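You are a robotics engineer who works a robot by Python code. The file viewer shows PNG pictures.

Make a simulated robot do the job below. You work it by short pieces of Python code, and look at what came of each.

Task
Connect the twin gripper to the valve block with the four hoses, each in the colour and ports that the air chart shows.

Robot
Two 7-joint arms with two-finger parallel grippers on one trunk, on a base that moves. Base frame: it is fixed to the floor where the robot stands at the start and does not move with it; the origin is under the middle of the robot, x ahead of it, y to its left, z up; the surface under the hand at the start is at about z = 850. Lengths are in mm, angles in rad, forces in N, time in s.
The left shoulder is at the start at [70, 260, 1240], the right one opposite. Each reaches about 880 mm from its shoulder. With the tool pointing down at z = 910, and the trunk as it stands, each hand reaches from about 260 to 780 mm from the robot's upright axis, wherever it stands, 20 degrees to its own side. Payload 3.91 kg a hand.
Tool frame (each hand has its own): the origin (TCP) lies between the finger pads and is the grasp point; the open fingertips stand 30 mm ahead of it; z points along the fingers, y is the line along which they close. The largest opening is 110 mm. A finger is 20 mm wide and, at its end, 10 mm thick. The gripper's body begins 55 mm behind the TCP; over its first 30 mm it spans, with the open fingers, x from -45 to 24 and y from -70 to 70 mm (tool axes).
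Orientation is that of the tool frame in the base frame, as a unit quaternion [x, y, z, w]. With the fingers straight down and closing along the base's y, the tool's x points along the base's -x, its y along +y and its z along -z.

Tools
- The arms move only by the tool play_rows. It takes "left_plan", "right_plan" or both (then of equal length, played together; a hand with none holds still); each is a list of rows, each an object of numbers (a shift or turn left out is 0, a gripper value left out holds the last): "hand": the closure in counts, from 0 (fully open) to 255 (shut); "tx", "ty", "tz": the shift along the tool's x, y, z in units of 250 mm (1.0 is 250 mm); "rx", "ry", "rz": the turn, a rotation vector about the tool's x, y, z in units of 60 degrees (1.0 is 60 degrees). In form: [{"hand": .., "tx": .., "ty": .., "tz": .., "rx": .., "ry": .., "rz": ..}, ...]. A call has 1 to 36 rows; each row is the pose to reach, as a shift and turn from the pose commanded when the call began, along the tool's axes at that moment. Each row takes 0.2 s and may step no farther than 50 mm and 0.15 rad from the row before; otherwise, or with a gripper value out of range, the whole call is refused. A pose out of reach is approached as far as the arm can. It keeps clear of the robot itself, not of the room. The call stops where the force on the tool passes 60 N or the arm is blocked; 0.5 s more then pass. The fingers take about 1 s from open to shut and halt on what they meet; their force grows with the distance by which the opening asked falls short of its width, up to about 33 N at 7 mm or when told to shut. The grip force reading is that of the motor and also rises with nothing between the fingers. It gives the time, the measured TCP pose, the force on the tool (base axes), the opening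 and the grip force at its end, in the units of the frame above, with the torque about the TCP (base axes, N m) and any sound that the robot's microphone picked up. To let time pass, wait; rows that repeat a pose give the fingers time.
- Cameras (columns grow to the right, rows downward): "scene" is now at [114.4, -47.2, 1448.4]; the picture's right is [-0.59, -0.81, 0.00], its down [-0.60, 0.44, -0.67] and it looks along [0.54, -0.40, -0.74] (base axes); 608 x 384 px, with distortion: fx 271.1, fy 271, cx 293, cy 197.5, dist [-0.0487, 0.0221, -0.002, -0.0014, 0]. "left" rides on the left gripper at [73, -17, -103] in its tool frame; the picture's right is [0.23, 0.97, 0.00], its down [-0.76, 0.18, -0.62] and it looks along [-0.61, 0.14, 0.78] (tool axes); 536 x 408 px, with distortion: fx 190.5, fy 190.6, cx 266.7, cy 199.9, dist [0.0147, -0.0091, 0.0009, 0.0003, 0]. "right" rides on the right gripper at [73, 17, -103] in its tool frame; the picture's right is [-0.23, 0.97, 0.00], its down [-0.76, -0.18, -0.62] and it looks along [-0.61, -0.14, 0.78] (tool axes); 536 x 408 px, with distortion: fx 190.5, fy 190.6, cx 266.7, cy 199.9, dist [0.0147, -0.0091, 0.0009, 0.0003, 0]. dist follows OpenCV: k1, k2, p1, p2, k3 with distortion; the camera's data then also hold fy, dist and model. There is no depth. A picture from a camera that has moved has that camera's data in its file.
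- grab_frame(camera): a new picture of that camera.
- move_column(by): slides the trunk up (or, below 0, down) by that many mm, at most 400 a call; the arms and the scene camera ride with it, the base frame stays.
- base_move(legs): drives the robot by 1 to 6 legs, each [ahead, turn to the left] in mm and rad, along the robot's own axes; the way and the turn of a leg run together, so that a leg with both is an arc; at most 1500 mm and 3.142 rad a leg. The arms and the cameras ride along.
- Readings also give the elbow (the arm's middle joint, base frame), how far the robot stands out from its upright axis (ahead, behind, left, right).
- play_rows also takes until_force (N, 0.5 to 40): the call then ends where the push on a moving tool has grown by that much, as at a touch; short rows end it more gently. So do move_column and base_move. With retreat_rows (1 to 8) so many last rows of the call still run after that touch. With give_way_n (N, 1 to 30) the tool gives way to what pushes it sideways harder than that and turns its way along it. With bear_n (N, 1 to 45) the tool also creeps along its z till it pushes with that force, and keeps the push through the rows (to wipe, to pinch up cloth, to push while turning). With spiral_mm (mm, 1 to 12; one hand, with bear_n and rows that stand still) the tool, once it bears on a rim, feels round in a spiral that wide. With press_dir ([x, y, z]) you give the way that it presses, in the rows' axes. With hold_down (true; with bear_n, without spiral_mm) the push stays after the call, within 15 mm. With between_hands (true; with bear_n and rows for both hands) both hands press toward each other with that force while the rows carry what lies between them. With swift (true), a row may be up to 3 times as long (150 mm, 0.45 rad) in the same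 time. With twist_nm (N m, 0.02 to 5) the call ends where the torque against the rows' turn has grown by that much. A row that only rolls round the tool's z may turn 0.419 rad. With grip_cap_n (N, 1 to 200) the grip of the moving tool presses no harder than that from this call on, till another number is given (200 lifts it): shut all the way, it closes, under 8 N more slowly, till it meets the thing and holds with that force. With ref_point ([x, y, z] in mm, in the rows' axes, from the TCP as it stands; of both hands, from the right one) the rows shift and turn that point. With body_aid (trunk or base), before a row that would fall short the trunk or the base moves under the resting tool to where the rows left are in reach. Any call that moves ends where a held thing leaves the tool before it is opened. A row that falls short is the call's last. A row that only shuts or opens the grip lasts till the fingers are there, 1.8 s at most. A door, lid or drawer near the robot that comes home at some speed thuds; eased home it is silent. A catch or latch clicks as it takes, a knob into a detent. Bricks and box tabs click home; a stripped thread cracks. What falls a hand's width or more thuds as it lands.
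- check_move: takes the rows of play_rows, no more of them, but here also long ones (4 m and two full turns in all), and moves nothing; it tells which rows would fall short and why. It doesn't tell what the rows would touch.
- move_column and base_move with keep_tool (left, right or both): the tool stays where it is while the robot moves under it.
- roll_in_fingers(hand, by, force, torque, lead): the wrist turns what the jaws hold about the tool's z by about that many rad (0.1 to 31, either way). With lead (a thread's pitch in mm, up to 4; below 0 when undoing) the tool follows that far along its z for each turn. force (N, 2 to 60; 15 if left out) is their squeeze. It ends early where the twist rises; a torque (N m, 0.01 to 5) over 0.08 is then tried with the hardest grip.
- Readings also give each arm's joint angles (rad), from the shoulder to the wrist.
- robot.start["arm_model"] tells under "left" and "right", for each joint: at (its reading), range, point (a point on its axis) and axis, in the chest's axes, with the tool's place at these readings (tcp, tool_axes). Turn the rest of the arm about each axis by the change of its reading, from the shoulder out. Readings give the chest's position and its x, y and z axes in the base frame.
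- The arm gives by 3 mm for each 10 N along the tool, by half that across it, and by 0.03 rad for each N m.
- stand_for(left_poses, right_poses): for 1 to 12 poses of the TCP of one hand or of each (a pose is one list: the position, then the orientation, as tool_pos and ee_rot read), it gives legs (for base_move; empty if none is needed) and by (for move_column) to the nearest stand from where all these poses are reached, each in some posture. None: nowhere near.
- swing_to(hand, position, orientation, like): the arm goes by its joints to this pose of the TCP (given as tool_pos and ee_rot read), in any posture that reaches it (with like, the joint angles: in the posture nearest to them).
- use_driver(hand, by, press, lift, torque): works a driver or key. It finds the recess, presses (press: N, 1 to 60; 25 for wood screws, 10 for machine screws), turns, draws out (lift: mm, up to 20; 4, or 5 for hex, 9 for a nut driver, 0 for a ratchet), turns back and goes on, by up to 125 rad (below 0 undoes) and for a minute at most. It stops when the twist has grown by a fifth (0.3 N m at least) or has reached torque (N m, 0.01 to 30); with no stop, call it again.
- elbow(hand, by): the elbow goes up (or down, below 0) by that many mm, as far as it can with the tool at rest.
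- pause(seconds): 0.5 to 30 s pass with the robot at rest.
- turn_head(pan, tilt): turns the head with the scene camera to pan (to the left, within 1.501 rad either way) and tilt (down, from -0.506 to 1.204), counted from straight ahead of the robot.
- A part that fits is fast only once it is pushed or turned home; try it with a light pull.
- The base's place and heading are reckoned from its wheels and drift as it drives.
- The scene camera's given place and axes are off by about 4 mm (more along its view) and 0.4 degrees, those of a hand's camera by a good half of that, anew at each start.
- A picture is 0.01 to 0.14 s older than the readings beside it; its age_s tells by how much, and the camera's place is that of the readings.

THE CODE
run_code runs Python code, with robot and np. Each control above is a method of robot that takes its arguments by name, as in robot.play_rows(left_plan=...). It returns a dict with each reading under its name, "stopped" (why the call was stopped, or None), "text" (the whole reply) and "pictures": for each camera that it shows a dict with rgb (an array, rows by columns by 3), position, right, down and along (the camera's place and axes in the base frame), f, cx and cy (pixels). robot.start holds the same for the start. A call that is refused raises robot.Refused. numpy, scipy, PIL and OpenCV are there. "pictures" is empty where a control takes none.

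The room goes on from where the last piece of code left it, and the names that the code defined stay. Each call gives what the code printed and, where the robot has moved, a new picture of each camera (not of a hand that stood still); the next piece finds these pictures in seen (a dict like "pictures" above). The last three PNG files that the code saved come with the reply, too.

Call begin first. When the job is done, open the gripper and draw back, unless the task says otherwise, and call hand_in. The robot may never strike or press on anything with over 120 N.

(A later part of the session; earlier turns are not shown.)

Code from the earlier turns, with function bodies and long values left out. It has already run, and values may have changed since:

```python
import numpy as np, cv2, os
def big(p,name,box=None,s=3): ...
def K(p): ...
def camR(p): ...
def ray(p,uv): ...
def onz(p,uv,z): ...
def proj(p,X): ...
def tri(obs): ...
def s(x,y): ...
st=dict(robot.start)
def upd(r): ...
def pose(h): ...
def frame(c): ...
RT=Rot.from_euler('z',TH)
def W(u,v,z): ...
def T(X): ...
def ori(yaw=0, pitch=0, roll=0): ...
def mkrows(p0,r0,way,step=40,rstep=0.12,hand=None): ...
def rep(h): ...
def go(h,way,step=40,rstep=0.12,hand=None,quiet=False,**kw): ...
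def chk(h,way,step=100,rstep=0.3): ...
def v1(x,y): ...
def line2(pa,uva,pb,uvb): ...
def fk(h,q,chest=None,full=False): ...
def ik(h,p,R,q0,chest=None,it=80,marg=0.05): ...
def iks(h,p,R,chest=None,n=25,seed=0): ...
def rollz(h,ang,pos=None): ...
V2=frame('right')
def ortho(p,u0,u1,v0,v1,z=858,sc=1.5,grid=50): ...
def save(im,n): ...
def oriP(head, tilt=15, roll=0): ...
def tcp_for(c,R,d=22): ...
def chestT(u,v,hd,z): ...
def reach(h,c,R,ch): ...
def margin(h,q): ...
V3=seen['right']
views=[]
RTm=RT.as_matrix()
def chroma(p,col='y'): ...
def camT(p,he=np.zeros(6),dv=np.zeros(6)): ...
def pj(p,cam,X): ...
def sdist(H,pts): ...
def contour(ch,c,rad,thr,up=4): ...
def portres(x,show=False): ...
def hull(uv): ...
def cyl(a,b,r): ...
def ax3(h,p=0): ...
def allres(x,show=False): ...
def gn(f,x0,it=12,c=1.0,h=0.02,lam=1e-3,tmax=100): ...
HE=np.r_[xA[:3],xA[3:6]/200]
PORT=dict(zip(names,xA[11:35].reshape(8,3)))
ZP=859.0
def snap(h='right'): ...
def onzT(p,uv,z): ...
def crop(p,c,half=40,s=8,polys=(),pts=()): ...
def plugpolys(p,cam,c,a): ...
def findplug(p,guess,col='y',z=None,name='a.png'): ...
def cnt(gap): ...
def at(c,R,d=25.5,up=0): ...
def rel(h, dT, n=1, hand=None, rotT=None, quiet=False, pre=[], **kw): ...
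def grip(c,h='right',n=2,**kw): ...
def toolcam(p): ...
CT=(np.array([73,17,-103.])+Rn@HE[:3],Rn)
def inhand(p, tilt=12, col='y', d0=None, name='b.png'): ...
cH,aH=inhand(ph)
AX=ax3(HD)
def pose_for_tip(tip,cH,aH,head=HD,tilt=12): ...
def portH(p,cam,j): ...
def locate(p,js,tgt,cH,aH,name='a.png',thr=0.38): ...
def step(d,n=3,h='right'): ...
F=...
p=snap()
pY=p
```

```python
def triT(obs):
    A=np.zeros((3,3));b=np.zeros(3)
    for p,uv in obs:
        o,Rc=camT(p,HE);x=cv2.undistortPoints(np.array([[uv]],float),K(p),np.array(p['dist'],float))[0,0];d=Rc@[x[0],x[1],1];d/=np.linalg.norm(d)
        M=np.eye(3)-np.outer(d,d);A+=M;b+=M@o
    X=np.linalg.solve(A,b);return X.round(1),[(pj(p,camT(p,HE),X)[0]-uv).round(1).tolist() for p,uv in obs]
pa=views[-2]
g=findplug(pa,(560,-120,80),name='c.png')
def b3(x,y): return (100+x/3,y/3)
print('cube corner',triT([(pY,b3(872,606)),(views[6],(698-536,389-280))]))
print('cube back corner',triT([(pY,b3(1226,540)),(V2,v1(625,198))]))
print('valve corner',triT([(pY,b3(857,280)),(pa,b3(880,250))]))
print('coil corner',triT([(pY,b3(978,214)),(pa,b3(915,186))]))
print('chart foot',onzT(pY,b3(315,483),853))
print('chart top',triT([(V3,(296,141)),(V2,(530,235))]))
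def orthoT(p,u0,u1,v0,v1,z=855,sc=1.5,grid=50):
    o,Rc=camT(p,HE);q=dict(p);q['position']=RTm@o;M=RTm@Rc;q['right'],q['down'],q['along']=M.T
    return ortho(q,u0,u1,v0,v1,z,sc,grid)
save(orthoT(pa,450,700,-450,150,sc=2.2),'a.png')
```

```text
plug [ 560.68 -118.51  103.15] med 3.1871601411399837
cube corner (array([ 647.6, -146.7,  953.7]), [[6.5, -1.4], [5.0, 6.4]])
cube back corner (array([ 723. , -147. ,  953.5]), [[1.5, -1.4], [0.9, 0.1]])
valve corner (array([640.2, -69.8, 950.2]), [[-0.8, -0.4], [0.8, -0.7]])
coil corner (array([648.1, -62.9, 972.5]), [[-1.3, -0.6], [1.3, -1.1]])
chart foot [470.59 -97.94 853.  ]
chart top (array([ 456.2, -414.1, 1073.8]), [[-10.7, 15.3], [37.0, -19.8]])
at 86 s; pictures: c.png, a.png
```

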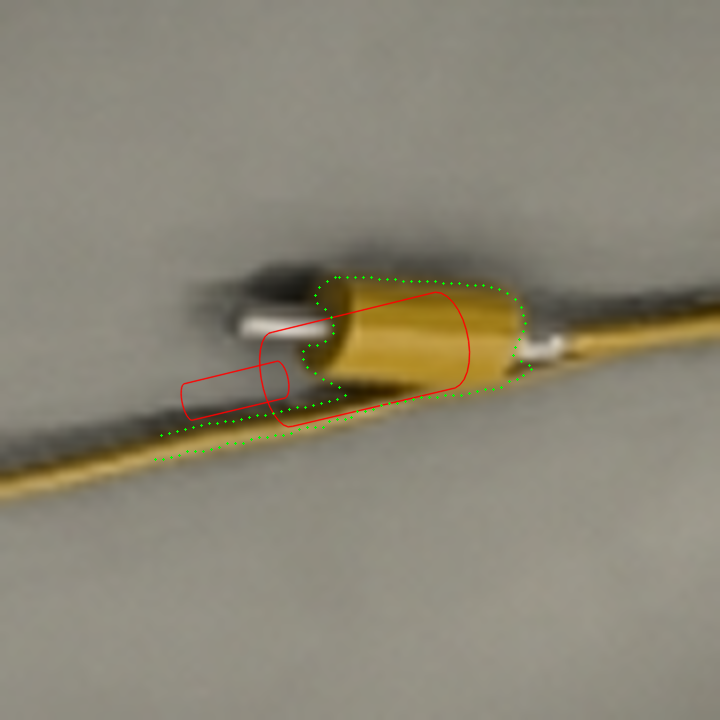

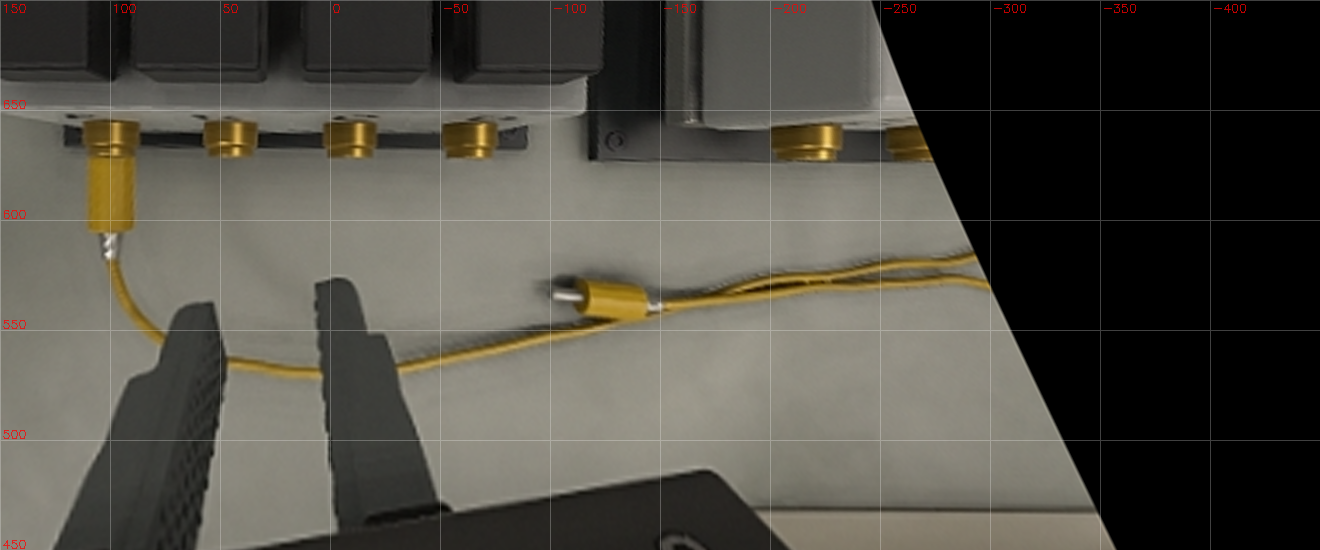

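```python
go('right',[(W(570,-180,1000),oriP(20,12)),(W(590,-400,1000),oriP(-50,12)),(W(610,-460,980),oriP(-82,12))],hand=cnt(32))
p=snap();print(T(st['right_elbow']))
save(orthoT(p,450,850,-800,-200,z=858,sc=2.2),'a.png')
```

```text
right T [ 610.4 -458.1  979.1] x [ 0.14 -0.97  0.21] z [ 0.02 -0.2  -0.98] F [ 0.5 -0.  -0.3] gap 31.6 gf 0.1 q [ 2.09  1.22 -2.3   1.56 -1.44 -0.01  0.48] stop None
[ 398.64 -505.29 1288.8 ]
at 91 s; pictures: scene, right, a.png
```

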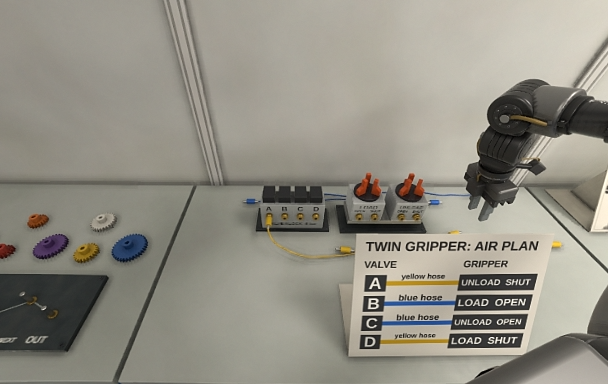

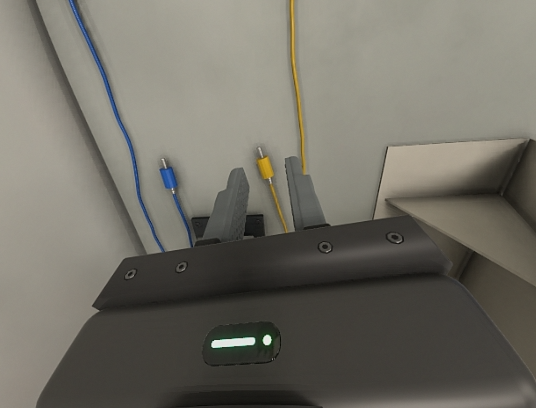

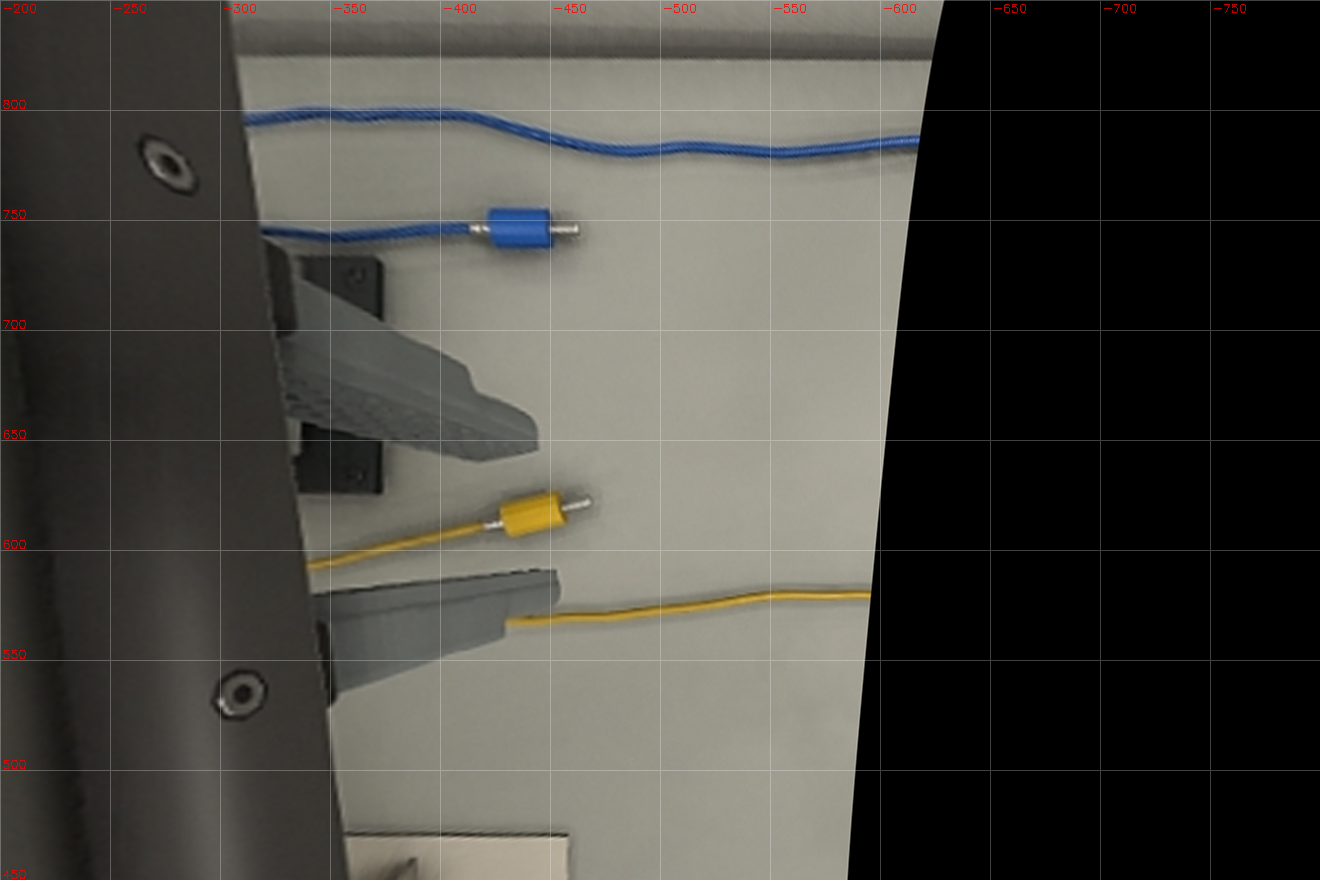

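```python
g=findplug(p,(616,-442,-78))
def hover(g,tilt=12,roll=0,col='y',gap=32,up=28):
    R=oriP(g[2],tilt,roll)
    go('right',[at((g[0],g[1],ZP),R,up=up)],hand=cnt(gap),step=25)
    p=snap();return findplug(p,g,col)
chk('right',[at((g[0],g[1],ZP),oriP(g[2],12))],step=30)
g=hover(g)
print(T(st['right_elbow']))
```

```text
plug [ 616.44 -442.63  -76.67] med 0.2270321183293902
every row is in reach
right T [ 615.7 -437.9  908.7] x [ 0.22 -0.95  0.21] z [ 0.05 -0.2  -0.98] F [0.2 0.5 0. ] gap 31.6 gf 0.0 q [ 1.89  1.18 -2.29  1.57 -1.24 -0.07  0.47] stop None
plug [ 616.34 -442.38  -75.96] med 0.22905082545521793
[ 416.55 -494.61 1263.4 ]
at 93 s; pictures: scene, right, a.png
```

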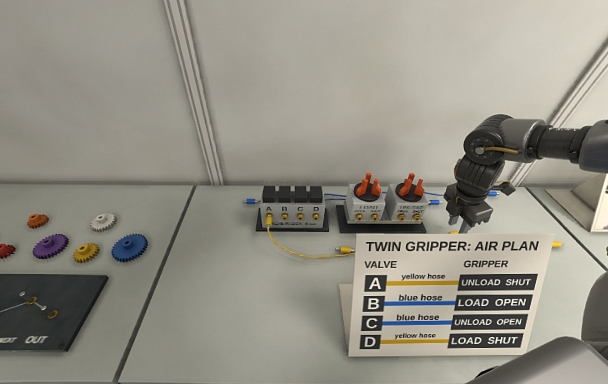

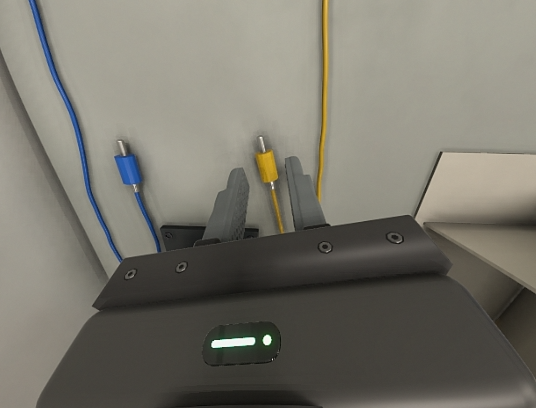

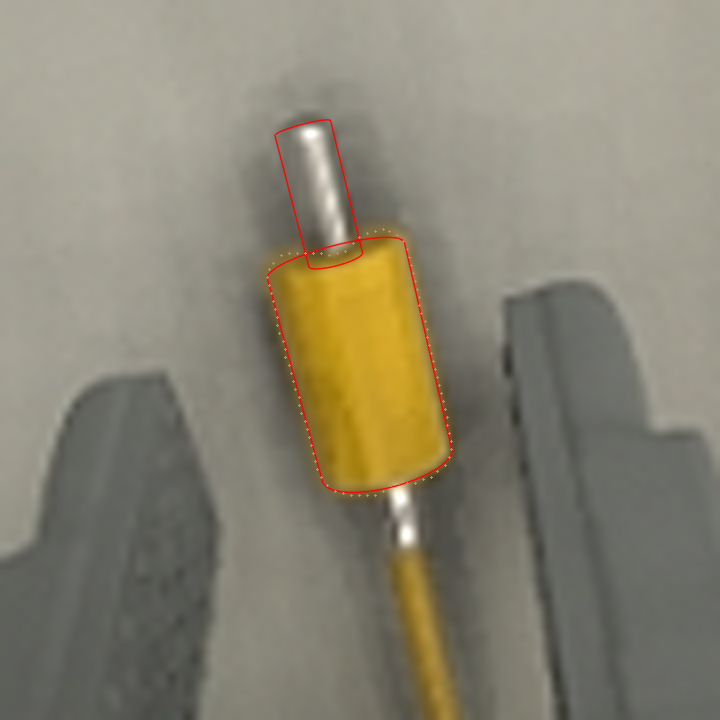

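```python
def take(g,tilt=12,roll=0,col='y',back=1.5,lift=30,pre=5):
    c=np.array([g[0],g[1],ZP])-back*ax3(g[2]);R=oriP(g[2],tilt,roll)
    go('right',[at(c,R,up=pre)],step=10,until_force=6)
    assert not st['stopped']
    rel('right',(0,0,-12),n=24,until_force=2.5)
    zt=pose('right')[0][2]
    rel('right',(0,0,0.7),n=1,quiet=True)
    grip(255,n=3)
    rel('right',(0,0,lift),n=max(2,int(lift/10)))
    p=snap();return inhand(p,tilt,col)
cH,aH=take(g)
assert 13<st['right_finger_gap']<17
pt,R=pose_for_tip(PORT['US']-AX*8,cH,aH)
go('right',[(W(585,-410,935),oriP(-50,12)),(pt-W(15,15,0),R),(pt,R)],step=12,rstep=0.08)
p=snap();e,a=locate(p,['LS','UO','US'],'US',cH,aH)
```

```text
right T [ 614.7 -435.2  891.2] x [ 0.24 -0.95  0.22] z [ 0.05 -0.21 -0.98] F [0.1 0.  0.5] gap 31.6 gf 0.1 q [ 1.79  1.18 -2.22  1.56 -1.22 -0.1   0.46] stop None
right T [ 614.2 -436.5  881.6] x [ 0.24 -0.95  0.22] z [ 0.05 -0.21 -0.98] F [ 0.  -0.4  0.9] gap 31.6 gf 0.2 q [ 1.77  1.17 -2.22  1.54 -1.2  -0.1   0.45] stop stopped in row 24 (right hand): the force on the tool changed by as much as was asked; the commanded pose now lies on the row's line, as far along as the tool got
right T [ 615.2 -438.2  882.3] x [ 0.24 -0.95  0.22] z [ 0.05 -0.21 -0.98] F [-0.5  0.3  0.2] gap 14.3 gf 32.9 q [ 1.77  1.17 -2.22  1.54 -1.2  -0.1   0.45] stop None
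right T [ 615.2 -437.9  911.1] x [ 0.24 -0.95  0.21] z [ 0.05 -0.21 -0.98] F [-0.4  0.9  0.2] gap 14.3 gf 32.9 q [ 1.84  1.19 -2.2   1.57 -1.28 -0.1   0.44] stop None
inhand [ 5.32  0.18 -0.04] [ 0.15  0.18 24.87] med 0.5147734378127637
right T [ 585.7 -322.2  935.3] x [ 0.98 -0.01  0.21] z [ 0.21  0.01 -0.98] F [ 0.1  0.6 -0.1] gap 14.3 gf 33.3 q [ 1.92  1.24 -2.18  1.98 -1.16 -0.19 -0.54] stop None
cam corr [-0.19  1.43 -0.19  0.16  0.   -0.36] | port-tip [ 9.16 -0.68 -0.64] axis [ 1.   -0.01  0.01] n 3
at 106 s; pictures: scene, right, b.png, a.png
```

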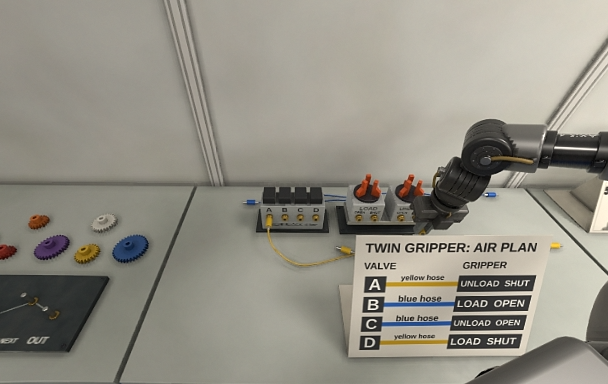

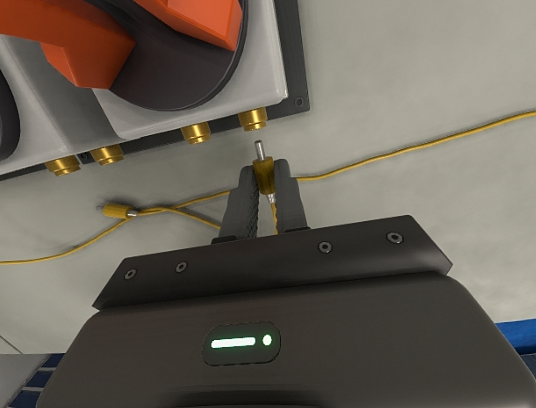

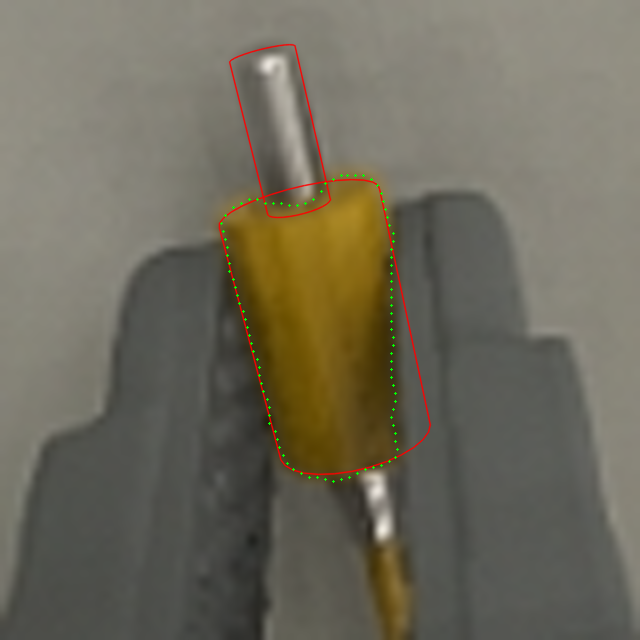

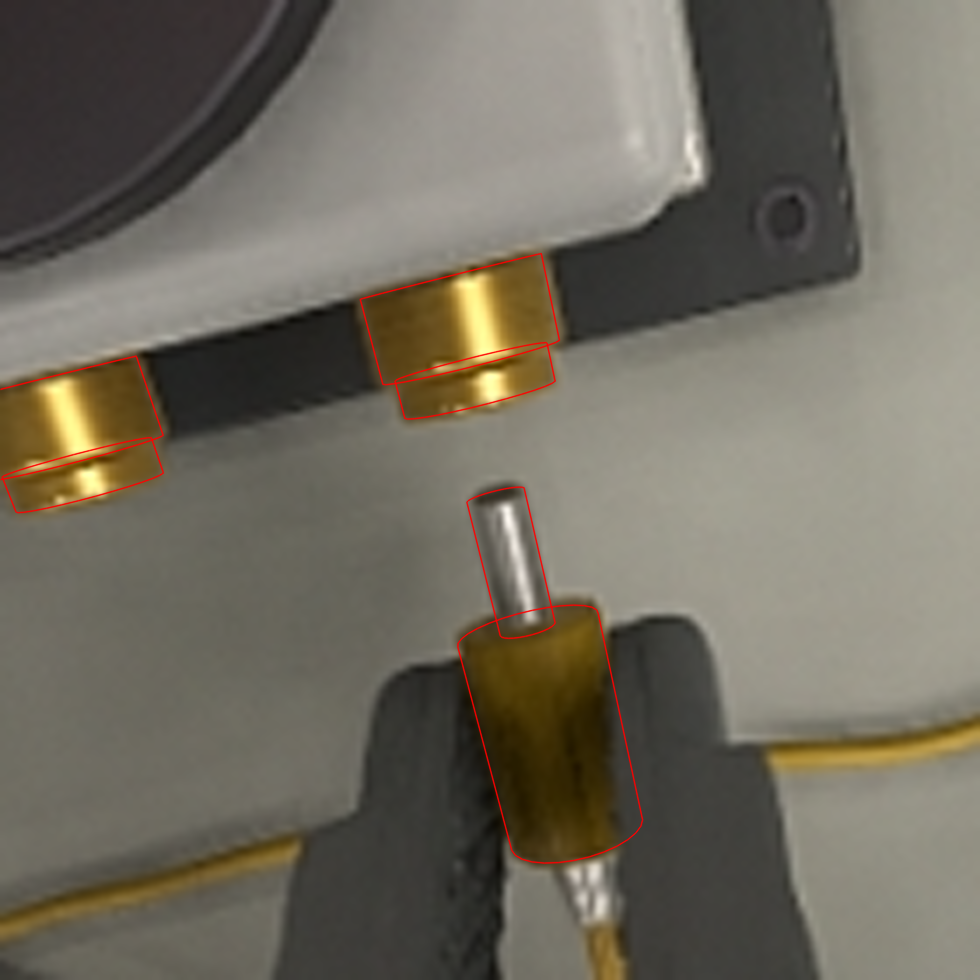

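```python
heard=[]
def step(d,n=3,h='right',pr=True):
    p0,r0=pose(h);t=r0.inv().apply(RT.apply(np.array(d,float)))/250
    r=upd(robot.play_rows(**{h+'_plan':[dict(tx=float(t[0]),ty=float(t[1]),tz=float(t[2]))]*n}))
    F=T(r.get(h+'_mean force',r[h+'_force']))
    ex=[l for l in r['text'].split('\n') if not l.startswith(('left','right_','right joints','clock','trunk','robot x','stands','chest','head'))]
    heard.extend(ex)
    if pr: print('T',T(pose(h)[0]).round(1),'F',F.round(1),ex)
    return F
def insert(e,k=0.6):
    heard.clear()
    rel('right',AX*(e[0]-2)+np.array([0,e[1]-AX[1]*e[0],e[2]])*k,n=4,quiet=True)
    u0=T(pose('right')[0])[0]+2;F=np.zeros(3);cmd=-2
    for i in range(26):
        F=step(AX*1.3+np.array([0,F[1],F[2]])*0.15*(cmd>0),pr=False);cmd+=1.3
        dep=T(pose('right')[0])[0]-u0
        print('cmd %.1f dep %.1f'%(cmd,dep),F.round(1),heard[-1:] if heard else '')
        sn=any('snap' in x or 'click' in x for x in heard)
        if sn and -F[0]>14: return True
        if not sn and -F[0]>(10 if dep<5 else 22): return False
    return False
def pulltest():
    F=T(st['right_force']);u0=T(pose('right')[0])[0]
    for i in range(12):
        F=step(-AX*(2 if F[0]<-5 else 1.0),pr=False)
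        if F[0]>4.5: break
    print('pull',F.round(1),'moved',round(T(pose('right')[0])[0]-u0,1))
    step(AX*1.6,pr=False)
    return F[0]>4.5
def tipshot(name='a.png'):
    p=snap();save(crop(p,pj(p,CT,cH+aH*20)[0],60,7),name)
ok=insert(e);print(ok)
if ok: print(pulltest())
tipshot()
```

```text
cmd -0.7 dep -0.5 [-0.3 -0.1 -0.8] 
cmd 0.6 dep 0.6 [-1.1 -1.5 -1.2] 
cmd 1.9 dep 0.7 [-3.  -0.7 -2.3] 
cmd 3.2 dep 0.9 [-3.2 -2.1  0.2] 
cmd 4.5 dep 2.4 [-4.2 -0.3 -1.9] 
cmd 5.8 dep 5.5 [-3.1 -2.2 -0.3] 
cmd 7.1 dep 5.7 [-3.7 -1.  -0.5] 
cmd 8.4 dep 6.3 [-5.8 -0.1  0.1] 
cmd 9.7 dep 6.6 [-6.9 -0.2 -0.7] 
cmd 11.0 dep 6.9 [-8.6  1.6 -0.8] 
cmd 12.3 dep 7.6 [-10.1   0.4   1.3] 
cmd 13.6 dep 7.8 [-11.2   0.4   1.7] 
cmd 14.9 dep 10.6 [-8.9  0.4 -0.6] 
cmd 16.2 dep 11.2 [-8.9  0.  -0.7] ['heard: snap']
cmd 17.5 dep 11.6 [-10.9   0.8  -0.8] ['heard: snap']
cmd 18.8 dep 11.6 [-13.3   1.5  -0.8] ['heard: snap']
cmd 20.1 dep 11.7 [-15.7   1.4  -0.7] ['heard: snap']
True
pull [ 7.6 -2.1  2.6] moved -1.2
True
at 125 s; pictures: scene, right, a.png
```

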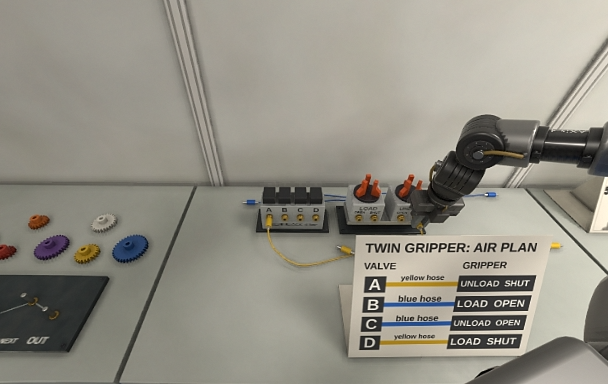

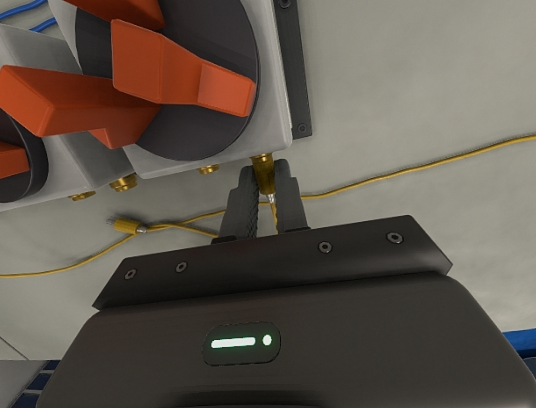

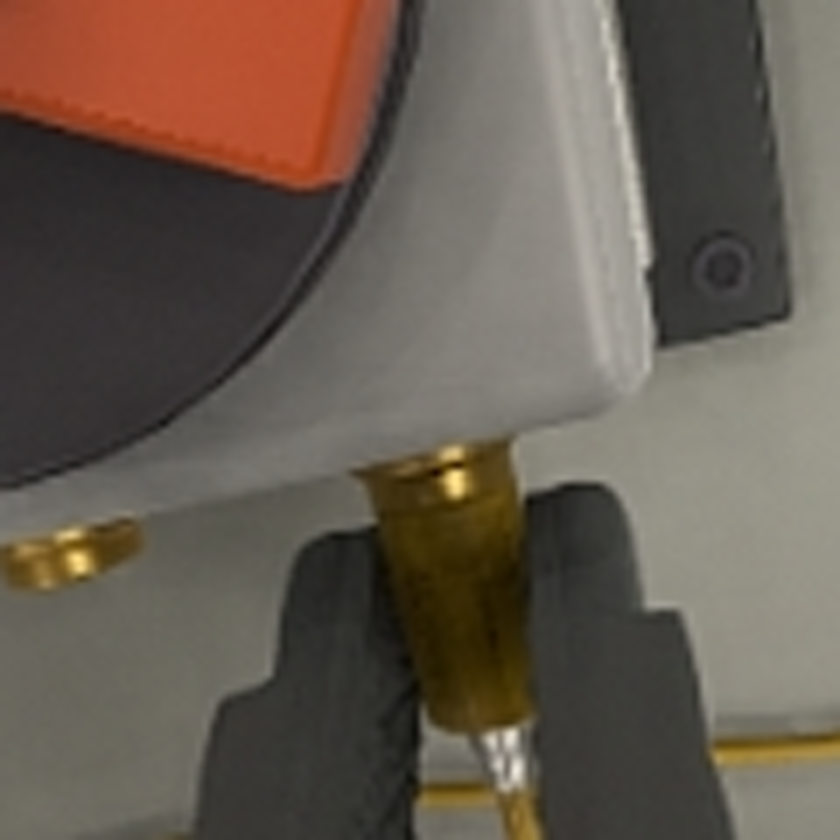

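```python
def release(gap=25):
    grip(cnt(gap),n=3)
    rel('right',(-14,0,45),n=4)
release()
go('right',[(W(575,-260,985),oriP(0,15))])
p1=snap()
go('right',[(W(560,-150,985),oriP(50,12)),(W(555,-120,950),oriP(80,12))],hand=cnt(34))
p=snap()
save(orthoT(p1,430,700,-600,150,sc=1.8),'b.png')
save(orthoT(p,480,650,-200,0,z=858,sc=5,grid=25),'a.png')
```

```text
right T [ 605.6 -323.2  936.1] x [ 0.97 -0.01  0.22] z [ 0.22  0.   -0.97] F [ 0.  -0.1 -0.5] gap 24.6 gf 0.0 q [ 1.89  1.21 -2.15  1.9  -1.14 -0.17 -0.58] stop None
right T [ 592.2 -322.6  979.8] x [ 0.98 -0.01  0.21] z [ 0.21  0.   -0.98] F [ 0.   0.  -0.5] gap 24.6 gf 0.2 q [ 1.99  1.24 -2.1   1.98 -1.28 -0.11 -0.53] stop None
right T [ 573.2 -259.4  985.6] x [ 0.96 -0.    0.26] z [ 0.26  0.   -0.96] F [-0.4 -0.   0.3] gap 24.6 gf 0.0 q [ 1.96  1.12 -2.09  2.14 -1.27 -0.2  -0.26] stop None
right T [ 557.1 -121.4  949.4] x [0.17 0.96 0.21] z [ 0.03  0.21 -0.98] F [-0.4 -0.7 -0.1] gap 34.7 gf 0.1 q [ 1.8   0.85 -2.05  2.   -1.02  0.01 -1.52] stop None
at 133 s; pictures: scene, right, b.png, a.png
```

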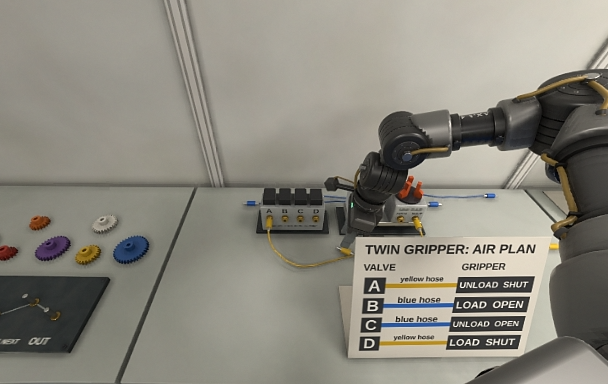

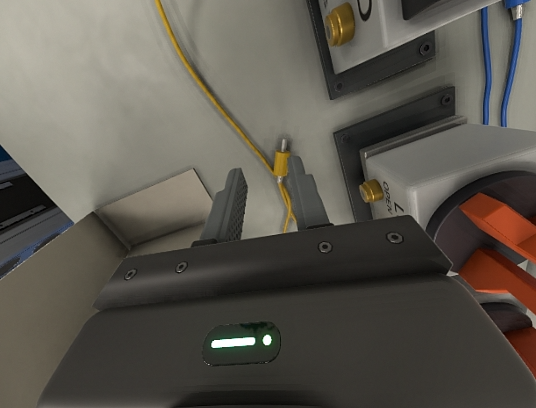

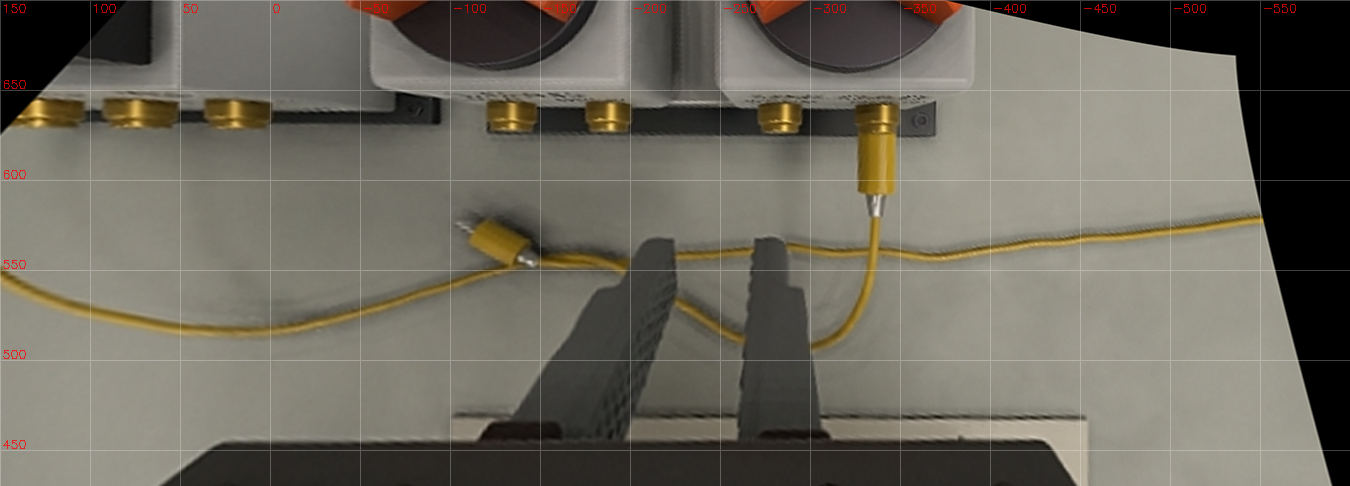

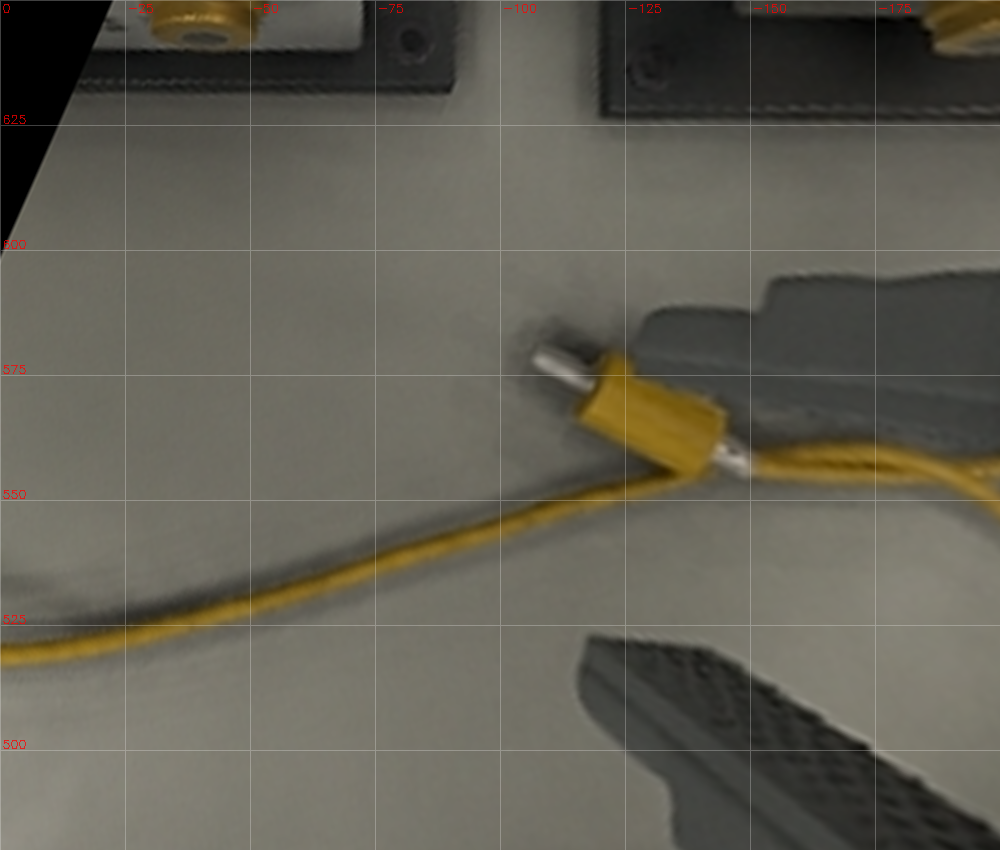

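```python
def toolpt(p,uv,axis,val):
    x=cv2.undistortPoints(np.array([[uv]],float),K(p),np.array(p['dist'],float))[0,0];d=CT[1]@[x[0],x[1],1];return CT[0]+d*(val-CT[0][axis])/d[axis]
for uv in [(113,268),(412,215),(92,306),(452,265),(98,311),(448,273),(40,400),(535,380)]: print(uv,toolpt(p,uv,0,24))
def hand_pts(tp,R):
    # sample of the hand's hull (table frame)
    xs=np.linspace(-45,24,8);ys=np.linspace(-70,70,15);zs=np.linspace(-55,-135,9)
    B=np.array([[x,y,z] for x in xs for y in ys for z in zs if x in(-45,24) or abs(y)==70 or z==-55])
    C=np.array([[x,y,z] for x in(55,75,98) for y in(-8,17,42) for z in(-88,-110,-135)])
    Wr=np.array([[50*np.cos(a),50*np.sin(a),z] for a in np.linspace(0,6.28,16) for z in(-140,-170,-200,-230)])
    return {n:T(tp+R.apply(x)) for n,x in(('body',B),('cam',C),('wrist',Wr))}
BOX={'valve':((640,-70,850),(700,100,975)),'load':((639,-228,850),(724,-146,960)),'unload':((638,-343,850),(723,-261,960)),
     'jawL':((648,-222,950),(716,-152,1016)),'jawU':((647,-337,950),(715,-267,1016)),'wall':((860,-2000,0),(900,2000,3000)),'charttop':((415,-460,1040),(443,-96,1078)),'chartmid':((360,-460,850),(445,-96,1040))}
def clear(tp,R):
    out=[]
    for n,Pts in hand_pts(tp,R).items():
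        for b,(lo,hi) in BOX.items():
            d=np.maximum(np.array(lo)-Pts,Pts-np.array(hi));dd=np.where((d<0).all(1),d.max(1),np.linalg.norm(np.maximum(d,0),axis=1)).min()
            out.append((round(float(dd),1),n,b))
    return sorted(out)[:3]
c=np.array([567,-131,ZP])+14*ax3(64)
for tilt,roll in[(0,0),(0,-7),(6,-7),(0,-10)]:
    print(tilt,roll,clear(*at(c,oriP(64,tilt,roll))))
go('right',[(W(562,-122,935),oriP(64,0,-7))],hand=cnt(34))
p=snap();save(orthoT(p,520,620,-180,-60,z=858,sc=8,grid=10),'a.png')
```

```text
(113, 268) [ 24.   -52.99 -60.85]
(412, 215) [ 24.    53.67 -57.22]
(92, 306) [ 24.   -50.77 -74.68]
(452, 265) [ 24.    53.02 -74.81]
(98, 311) [ 24.   -47.02 -76.49]
(448, 273) [ 24.    50.92 -76.64]
(40, 400) [ 24.   -48.22 -96.56]
(535, 380) [ 24.    51.87 -96.35]
0 0 [(-2.5, 'cam', 'valve'), (1.3, 'body', 'load'), (12.1, 'body', 'jawL')]
0 -7 [(1.8, 'cam', 'valve'), (11.6, 'body', 'load'), (22.5, 'body', 'jawL')]
6 -7 [(11.9, 'body', 'load'), (12.5, 'cam', 'valve'), (21.7, 'body', 'chartmid')]
0 -10 [(5.4, 'cam', 'valve'), (16.3, 'body', 'load'), (21.4, 'body', 'chartmid')]
right T [ 562.1 -119.7  933.8] x [ 0.44  0.9  -0.  ] z [ 0.11 -0.06 -0.99] F [ 0.2  0.1 -0.3] gap 34.7 gf 0.0 q [ 1.79  0.65 -2.09  1.97 -1.22 -0.09 -1.08] stop None
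at 134 s; pictures: scene, right, a.png
```

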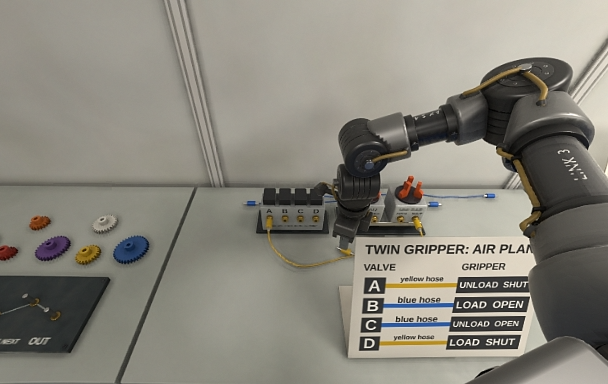

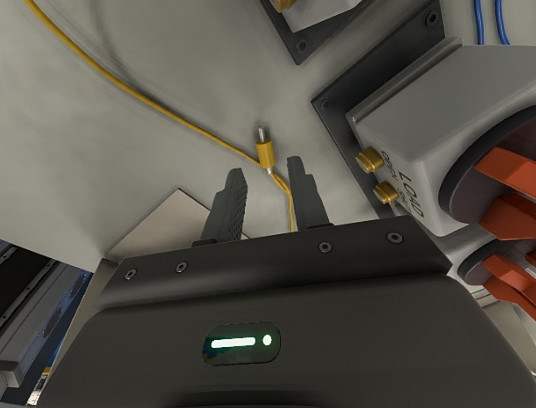

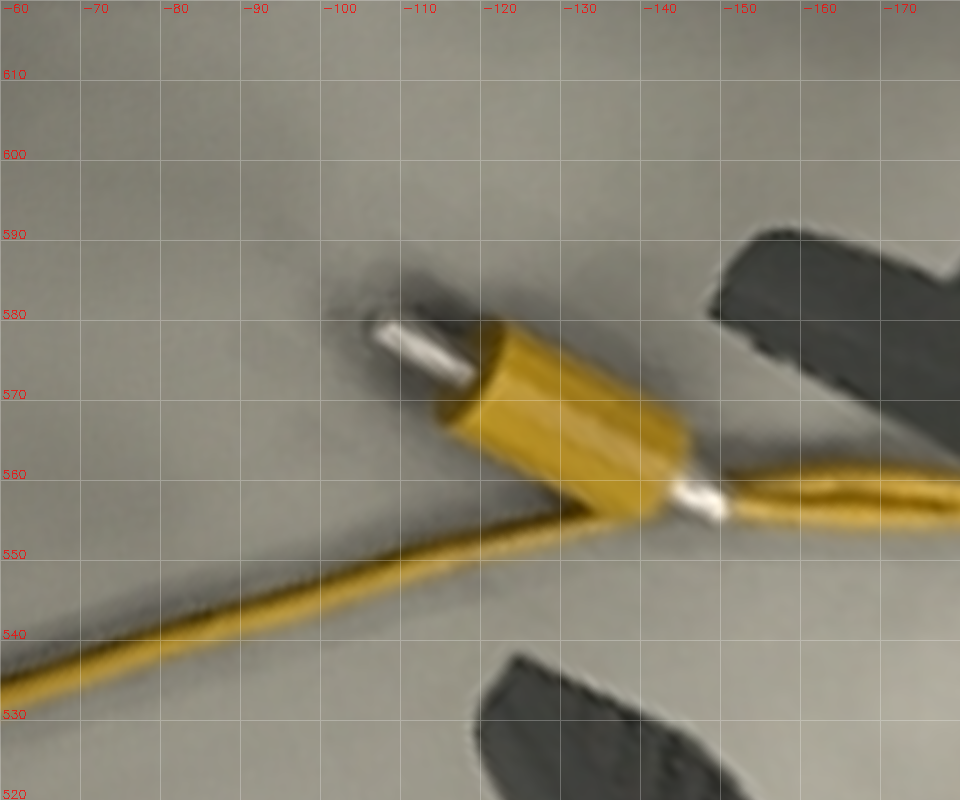

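```python
def hand_pts(tp,R):
    xs=np.linspace(-45,24,8);ys=np.linspace(-60,60,13);zs=np.linspace(-55,-135,9)
    B=np.array([[x,y,z] for x in xs for y in ys for z in zs if x in(-45,24) or abs(y)==60 or z==-55])
    C=np.array([[x,y,z] for x in(55,75,98) for y in(-8,17,42) for z in(-88,-110,-135)])
    Wr=np.array([[50*np.cos(a),50*np.sin(a),z] for a in np.linspace(0,6.28,16) for z in(-140,-170,-200,-230)])
    return {n:T(tp+R.apply(x)) for n,x in(('body',B),('cam',C),('wrist',Wr))}
c=np.array([568,-130.5,ZP])+14*ax3(61.5);R=oriP(61.5,7,-4)
print(clear(*at(c,R)))
go('right',[at(c,R,up=22)],hand=cnt(24),step=15)
p=snap()
save(crop(p,(265,170),45,8),'a.png')
save(orthoT(p,520,620,-180,-60,z=858,sc=6,grid=10),'b.png')
```

```text
[(11.2, 'cam', 'valve'), (15.8, 'body', 'load'), (27.0, 'body', 'jawL')]
right T [ 570.6 -121.1  909. ] x [0.47 0.88 0.12] z [ 0.12  0.07 -0.99] F [-0.3  0.2  0.3] gap 24.6 gf 0.1 q [ 1.74  0.74 -2.1   1.95 -1.06 -0.15 -1.16] stop None
at 135 s; pictures: scene, right, a.png, b.png
```

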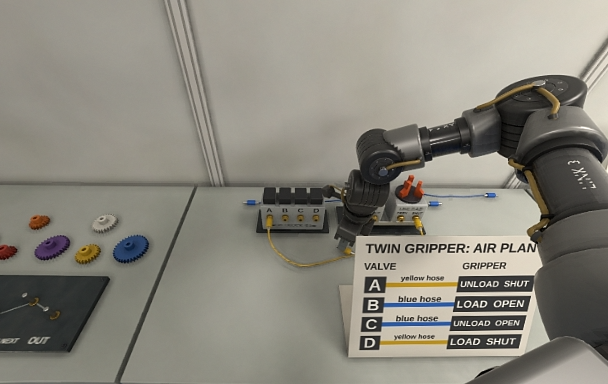

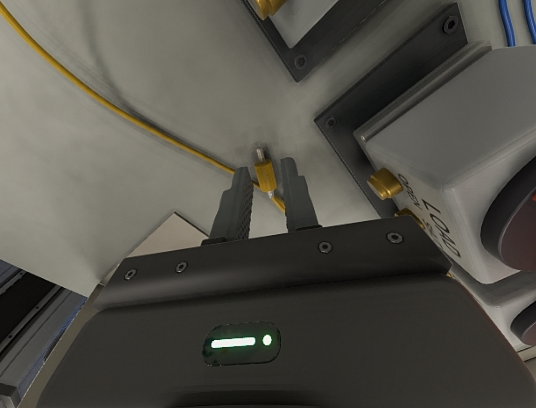

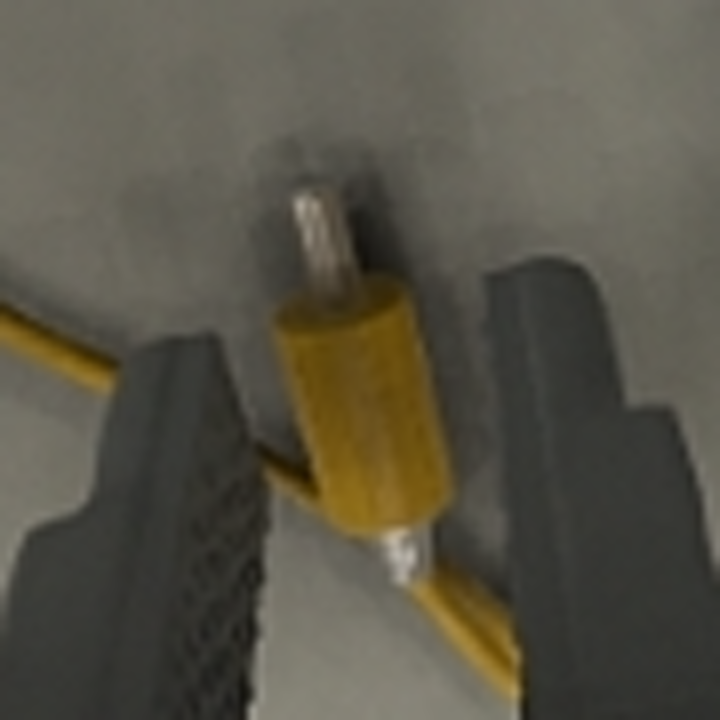

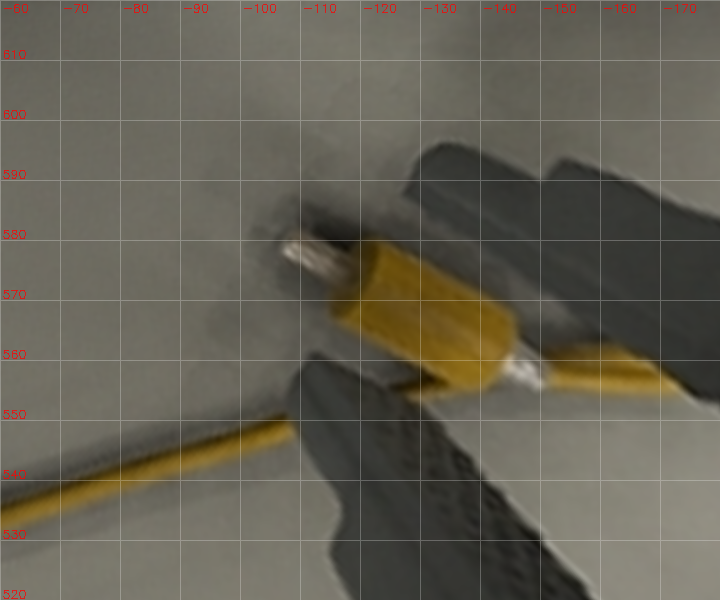

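```python
for cc,hd in[((575,-65),70),((578,-65),80),((575,-70),60)]:
    print(cc,hd,clear(*at((*cc,ZP),oriP(hd,12))),clear(*at(np.array((*cc,ZP))+14*ax3(hd),oriP(hd,7,-4))))
rel('right',(0,0,-16),n=4,until_force=4)
rel('right',(0,0,-12),n=24,until_force=2.5)
rel('right',(0,0,0.7))
grip(255,n=3,grip_cap_n=20)
rel('right',(0,0,12),n=2)
p=snap();save(crop(p,(265,170),45,8),'a.png')
```

```text
(575, -65) 70 [(11.1, 'body', 'valve'), (13.6, 'cam', 'valve'), (27.9, 'body', 'load')] [(4.6, 'body', 'valve'), (11.2, 'cam', 'valve'), (35.9, 'body', 'load')]
(578, -65) 80 [(1.7, 'body', 'valve'), (14.3, 'body', 'load'), (16.0, 'cam', 'valve')] [(3.9, 'body', 'valve'), (16.7, 'cam', 'valve'), (33.5, 'body', 'load')]
(575, -70) 60 [(11.3, 'cam', 'valve'), (26.0, 'body', 'valve'), (33.4, 'body', 'load')] [(5.0, 'body', 'valve'), (8.4, 'cam', 'valve'), (39.0, 'body', 'load')]
right T [ 570.7 -122.7  891.8] x [0.47 0.88 0.12] z [ 0.12  0.07 -0.99] F [-0.7 -0.7  0. ] gap 24.6 gf 0.1 q [ 1.7   0.74 -2.1   1.93 -1.04 -0.17 -1.18] stop None
right T [ 572.1 -121.6  883.1] x [0.47 0.88 0.12] z [ 0.12  0.07 -0.99] F [ 1.  -0.2  0.5] gap 24.6 gf 0.0 q [ 1.68  0.73 -2.1   1.91 -1.02 -0.18 -1.19] stop stopped in row 21 (right hand): the force on the tool changed by as much as was asked; the commanded pose now lies on the row's line, as far along as the tool got
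right T [ 571.7 -121.6  882.9] x [0.47 0.88 0.12] z [ 0.12  0.07 -0.99] F [ 1.2  0.2 -0.4] gap 24.6 gf 0.0 q [ 1.68  0.73 -2.1   1.91 -1.03 -0.18 -1.19] stop None
right T [ 571.9 -121.5  882.9] x [0.47 0.88 0.12] z [ 0.12  0.07 -0.99] F [-1.   0.4  0.1] gap 15.4 gf 19.1 q [ 1.68  0.73 -2.1   1.91 -1.03 -0.18 -1.19] stop None
right T [ 572.3 -121.8  897.1] x [0.47 0.88 0.12] z [ 0.12  0.07 -0.99] F [-0.1  0.3 -1.2] gap 15.4 gf 19.4 q [ 1.71  0.74 -2.09  1.93 -1.05 -0.16 -1.18] stop None
at 144 s; pictures: scene, right, a.png
```

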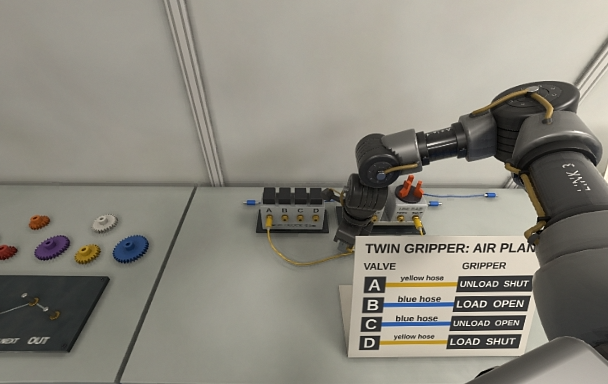

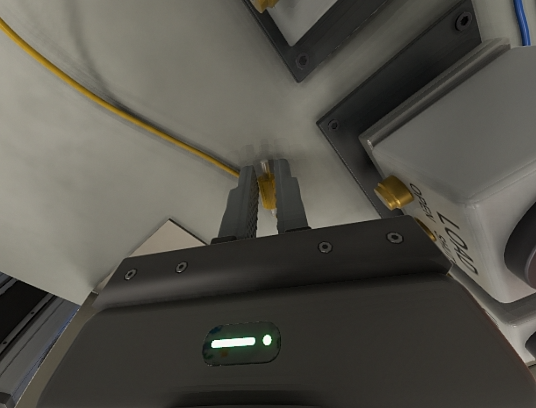

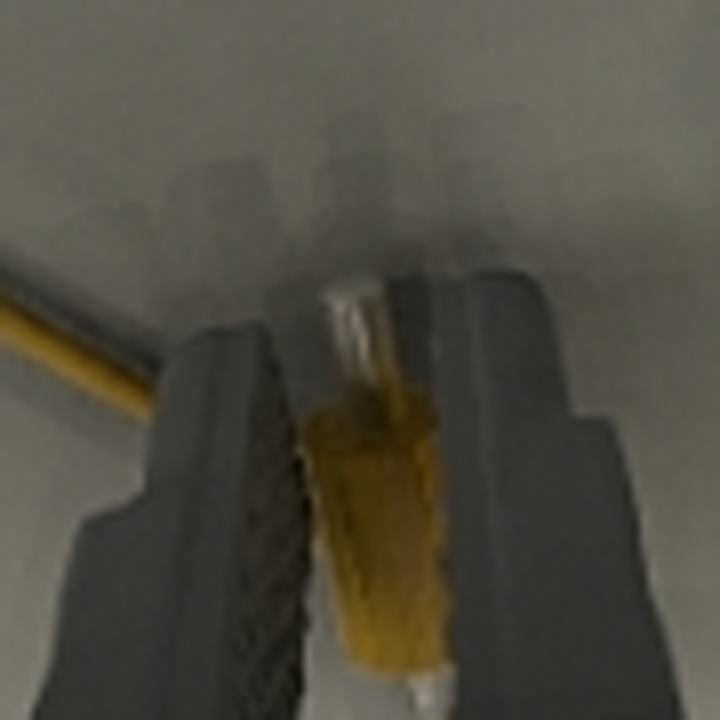

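```python
c=np.array([571,-75,ZP])+14*ax3(62);R=oriP(62,8,-7);print(clear(*at(c,R)))
go('right',[at(c,R,up=12)],step=12,until_force=6)
rel('right',(0,0,-7),n=3,until_force=3)
rel('right',(0,0,-9),n=18,until_force=2)
grip(cnt(26),n=3,grip_cap_n=200)
rel('right',(-4,0,26),n=3)
p=snap();save(orthoT(p,500,630,-180,-20,z=858,sc=6,grid=10),'b.png')
g=findplug(p,(571,-75,62))
```

```text
[(13.7, 'body', 'valve'), (14.3, 'cam', 'valve'), (34.0, 'body', 'chartmid')]
right T [571.4 -64.4 896.9] x [0.45 0.88 0.14] z [ 0.17  0.07 -0.98] F [ 0.7  0.4 -0.7] gap 15.4 gf 19.4 q [ 1.68  0.59 -2.06  1.9  -1.07 -0.22 -1.06] stop None
right T [572.7 -64.5 887.1] x [0.45 0.88 0.14] z [ 0.17  0.07 -0.98] F [-0.   0.1  0.5] gap 15.4 gf 19.2 q [ 1.66  0.59 -2.06  1.88 -1.06 -0.23 -1.07] stop None
right T [572.9 -63.7 883. ] x [0.45 0.88 0.14] z [ 0.17  0.07 -0.98] F [ 0.  -0.7 -0.5] gap 15.4 gf 19.3 q [ 1.66  0.59 -2.06  1.88 -1.06 -0.23 -1.08] stop stopped in row 13 (right hand): the force on the tool changed by as much as was asked; the commanded pose now lies on the row's line, as far along as the tool got
right T [572.9 -63.7 882.8] x [0.45 0.88 0.14] z [ 0.17  0.07 -0.98] F [ 0.3  1.  -0.2] gap 26.0 gf 0.0 q [ 1.66  0.59 -2.06  1.87 -1.06 -0.23 -1.08] stop None
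right T [567.3 -64.2 908.7] x [0.45 0.88 0.14] z [ 0.17  0.07 -0.98] F [ 0.6  0.8 -1.3] gap 26.0 gf 0.1 q [ 1.71  0.6  -2.04  1.93 -1.1  -0.2  -1.04] stop None
plug [547.78 -93.12 128.98] med 0.5936527398832538
at 153 s; pictures: scene, right, b.png, a.png
```

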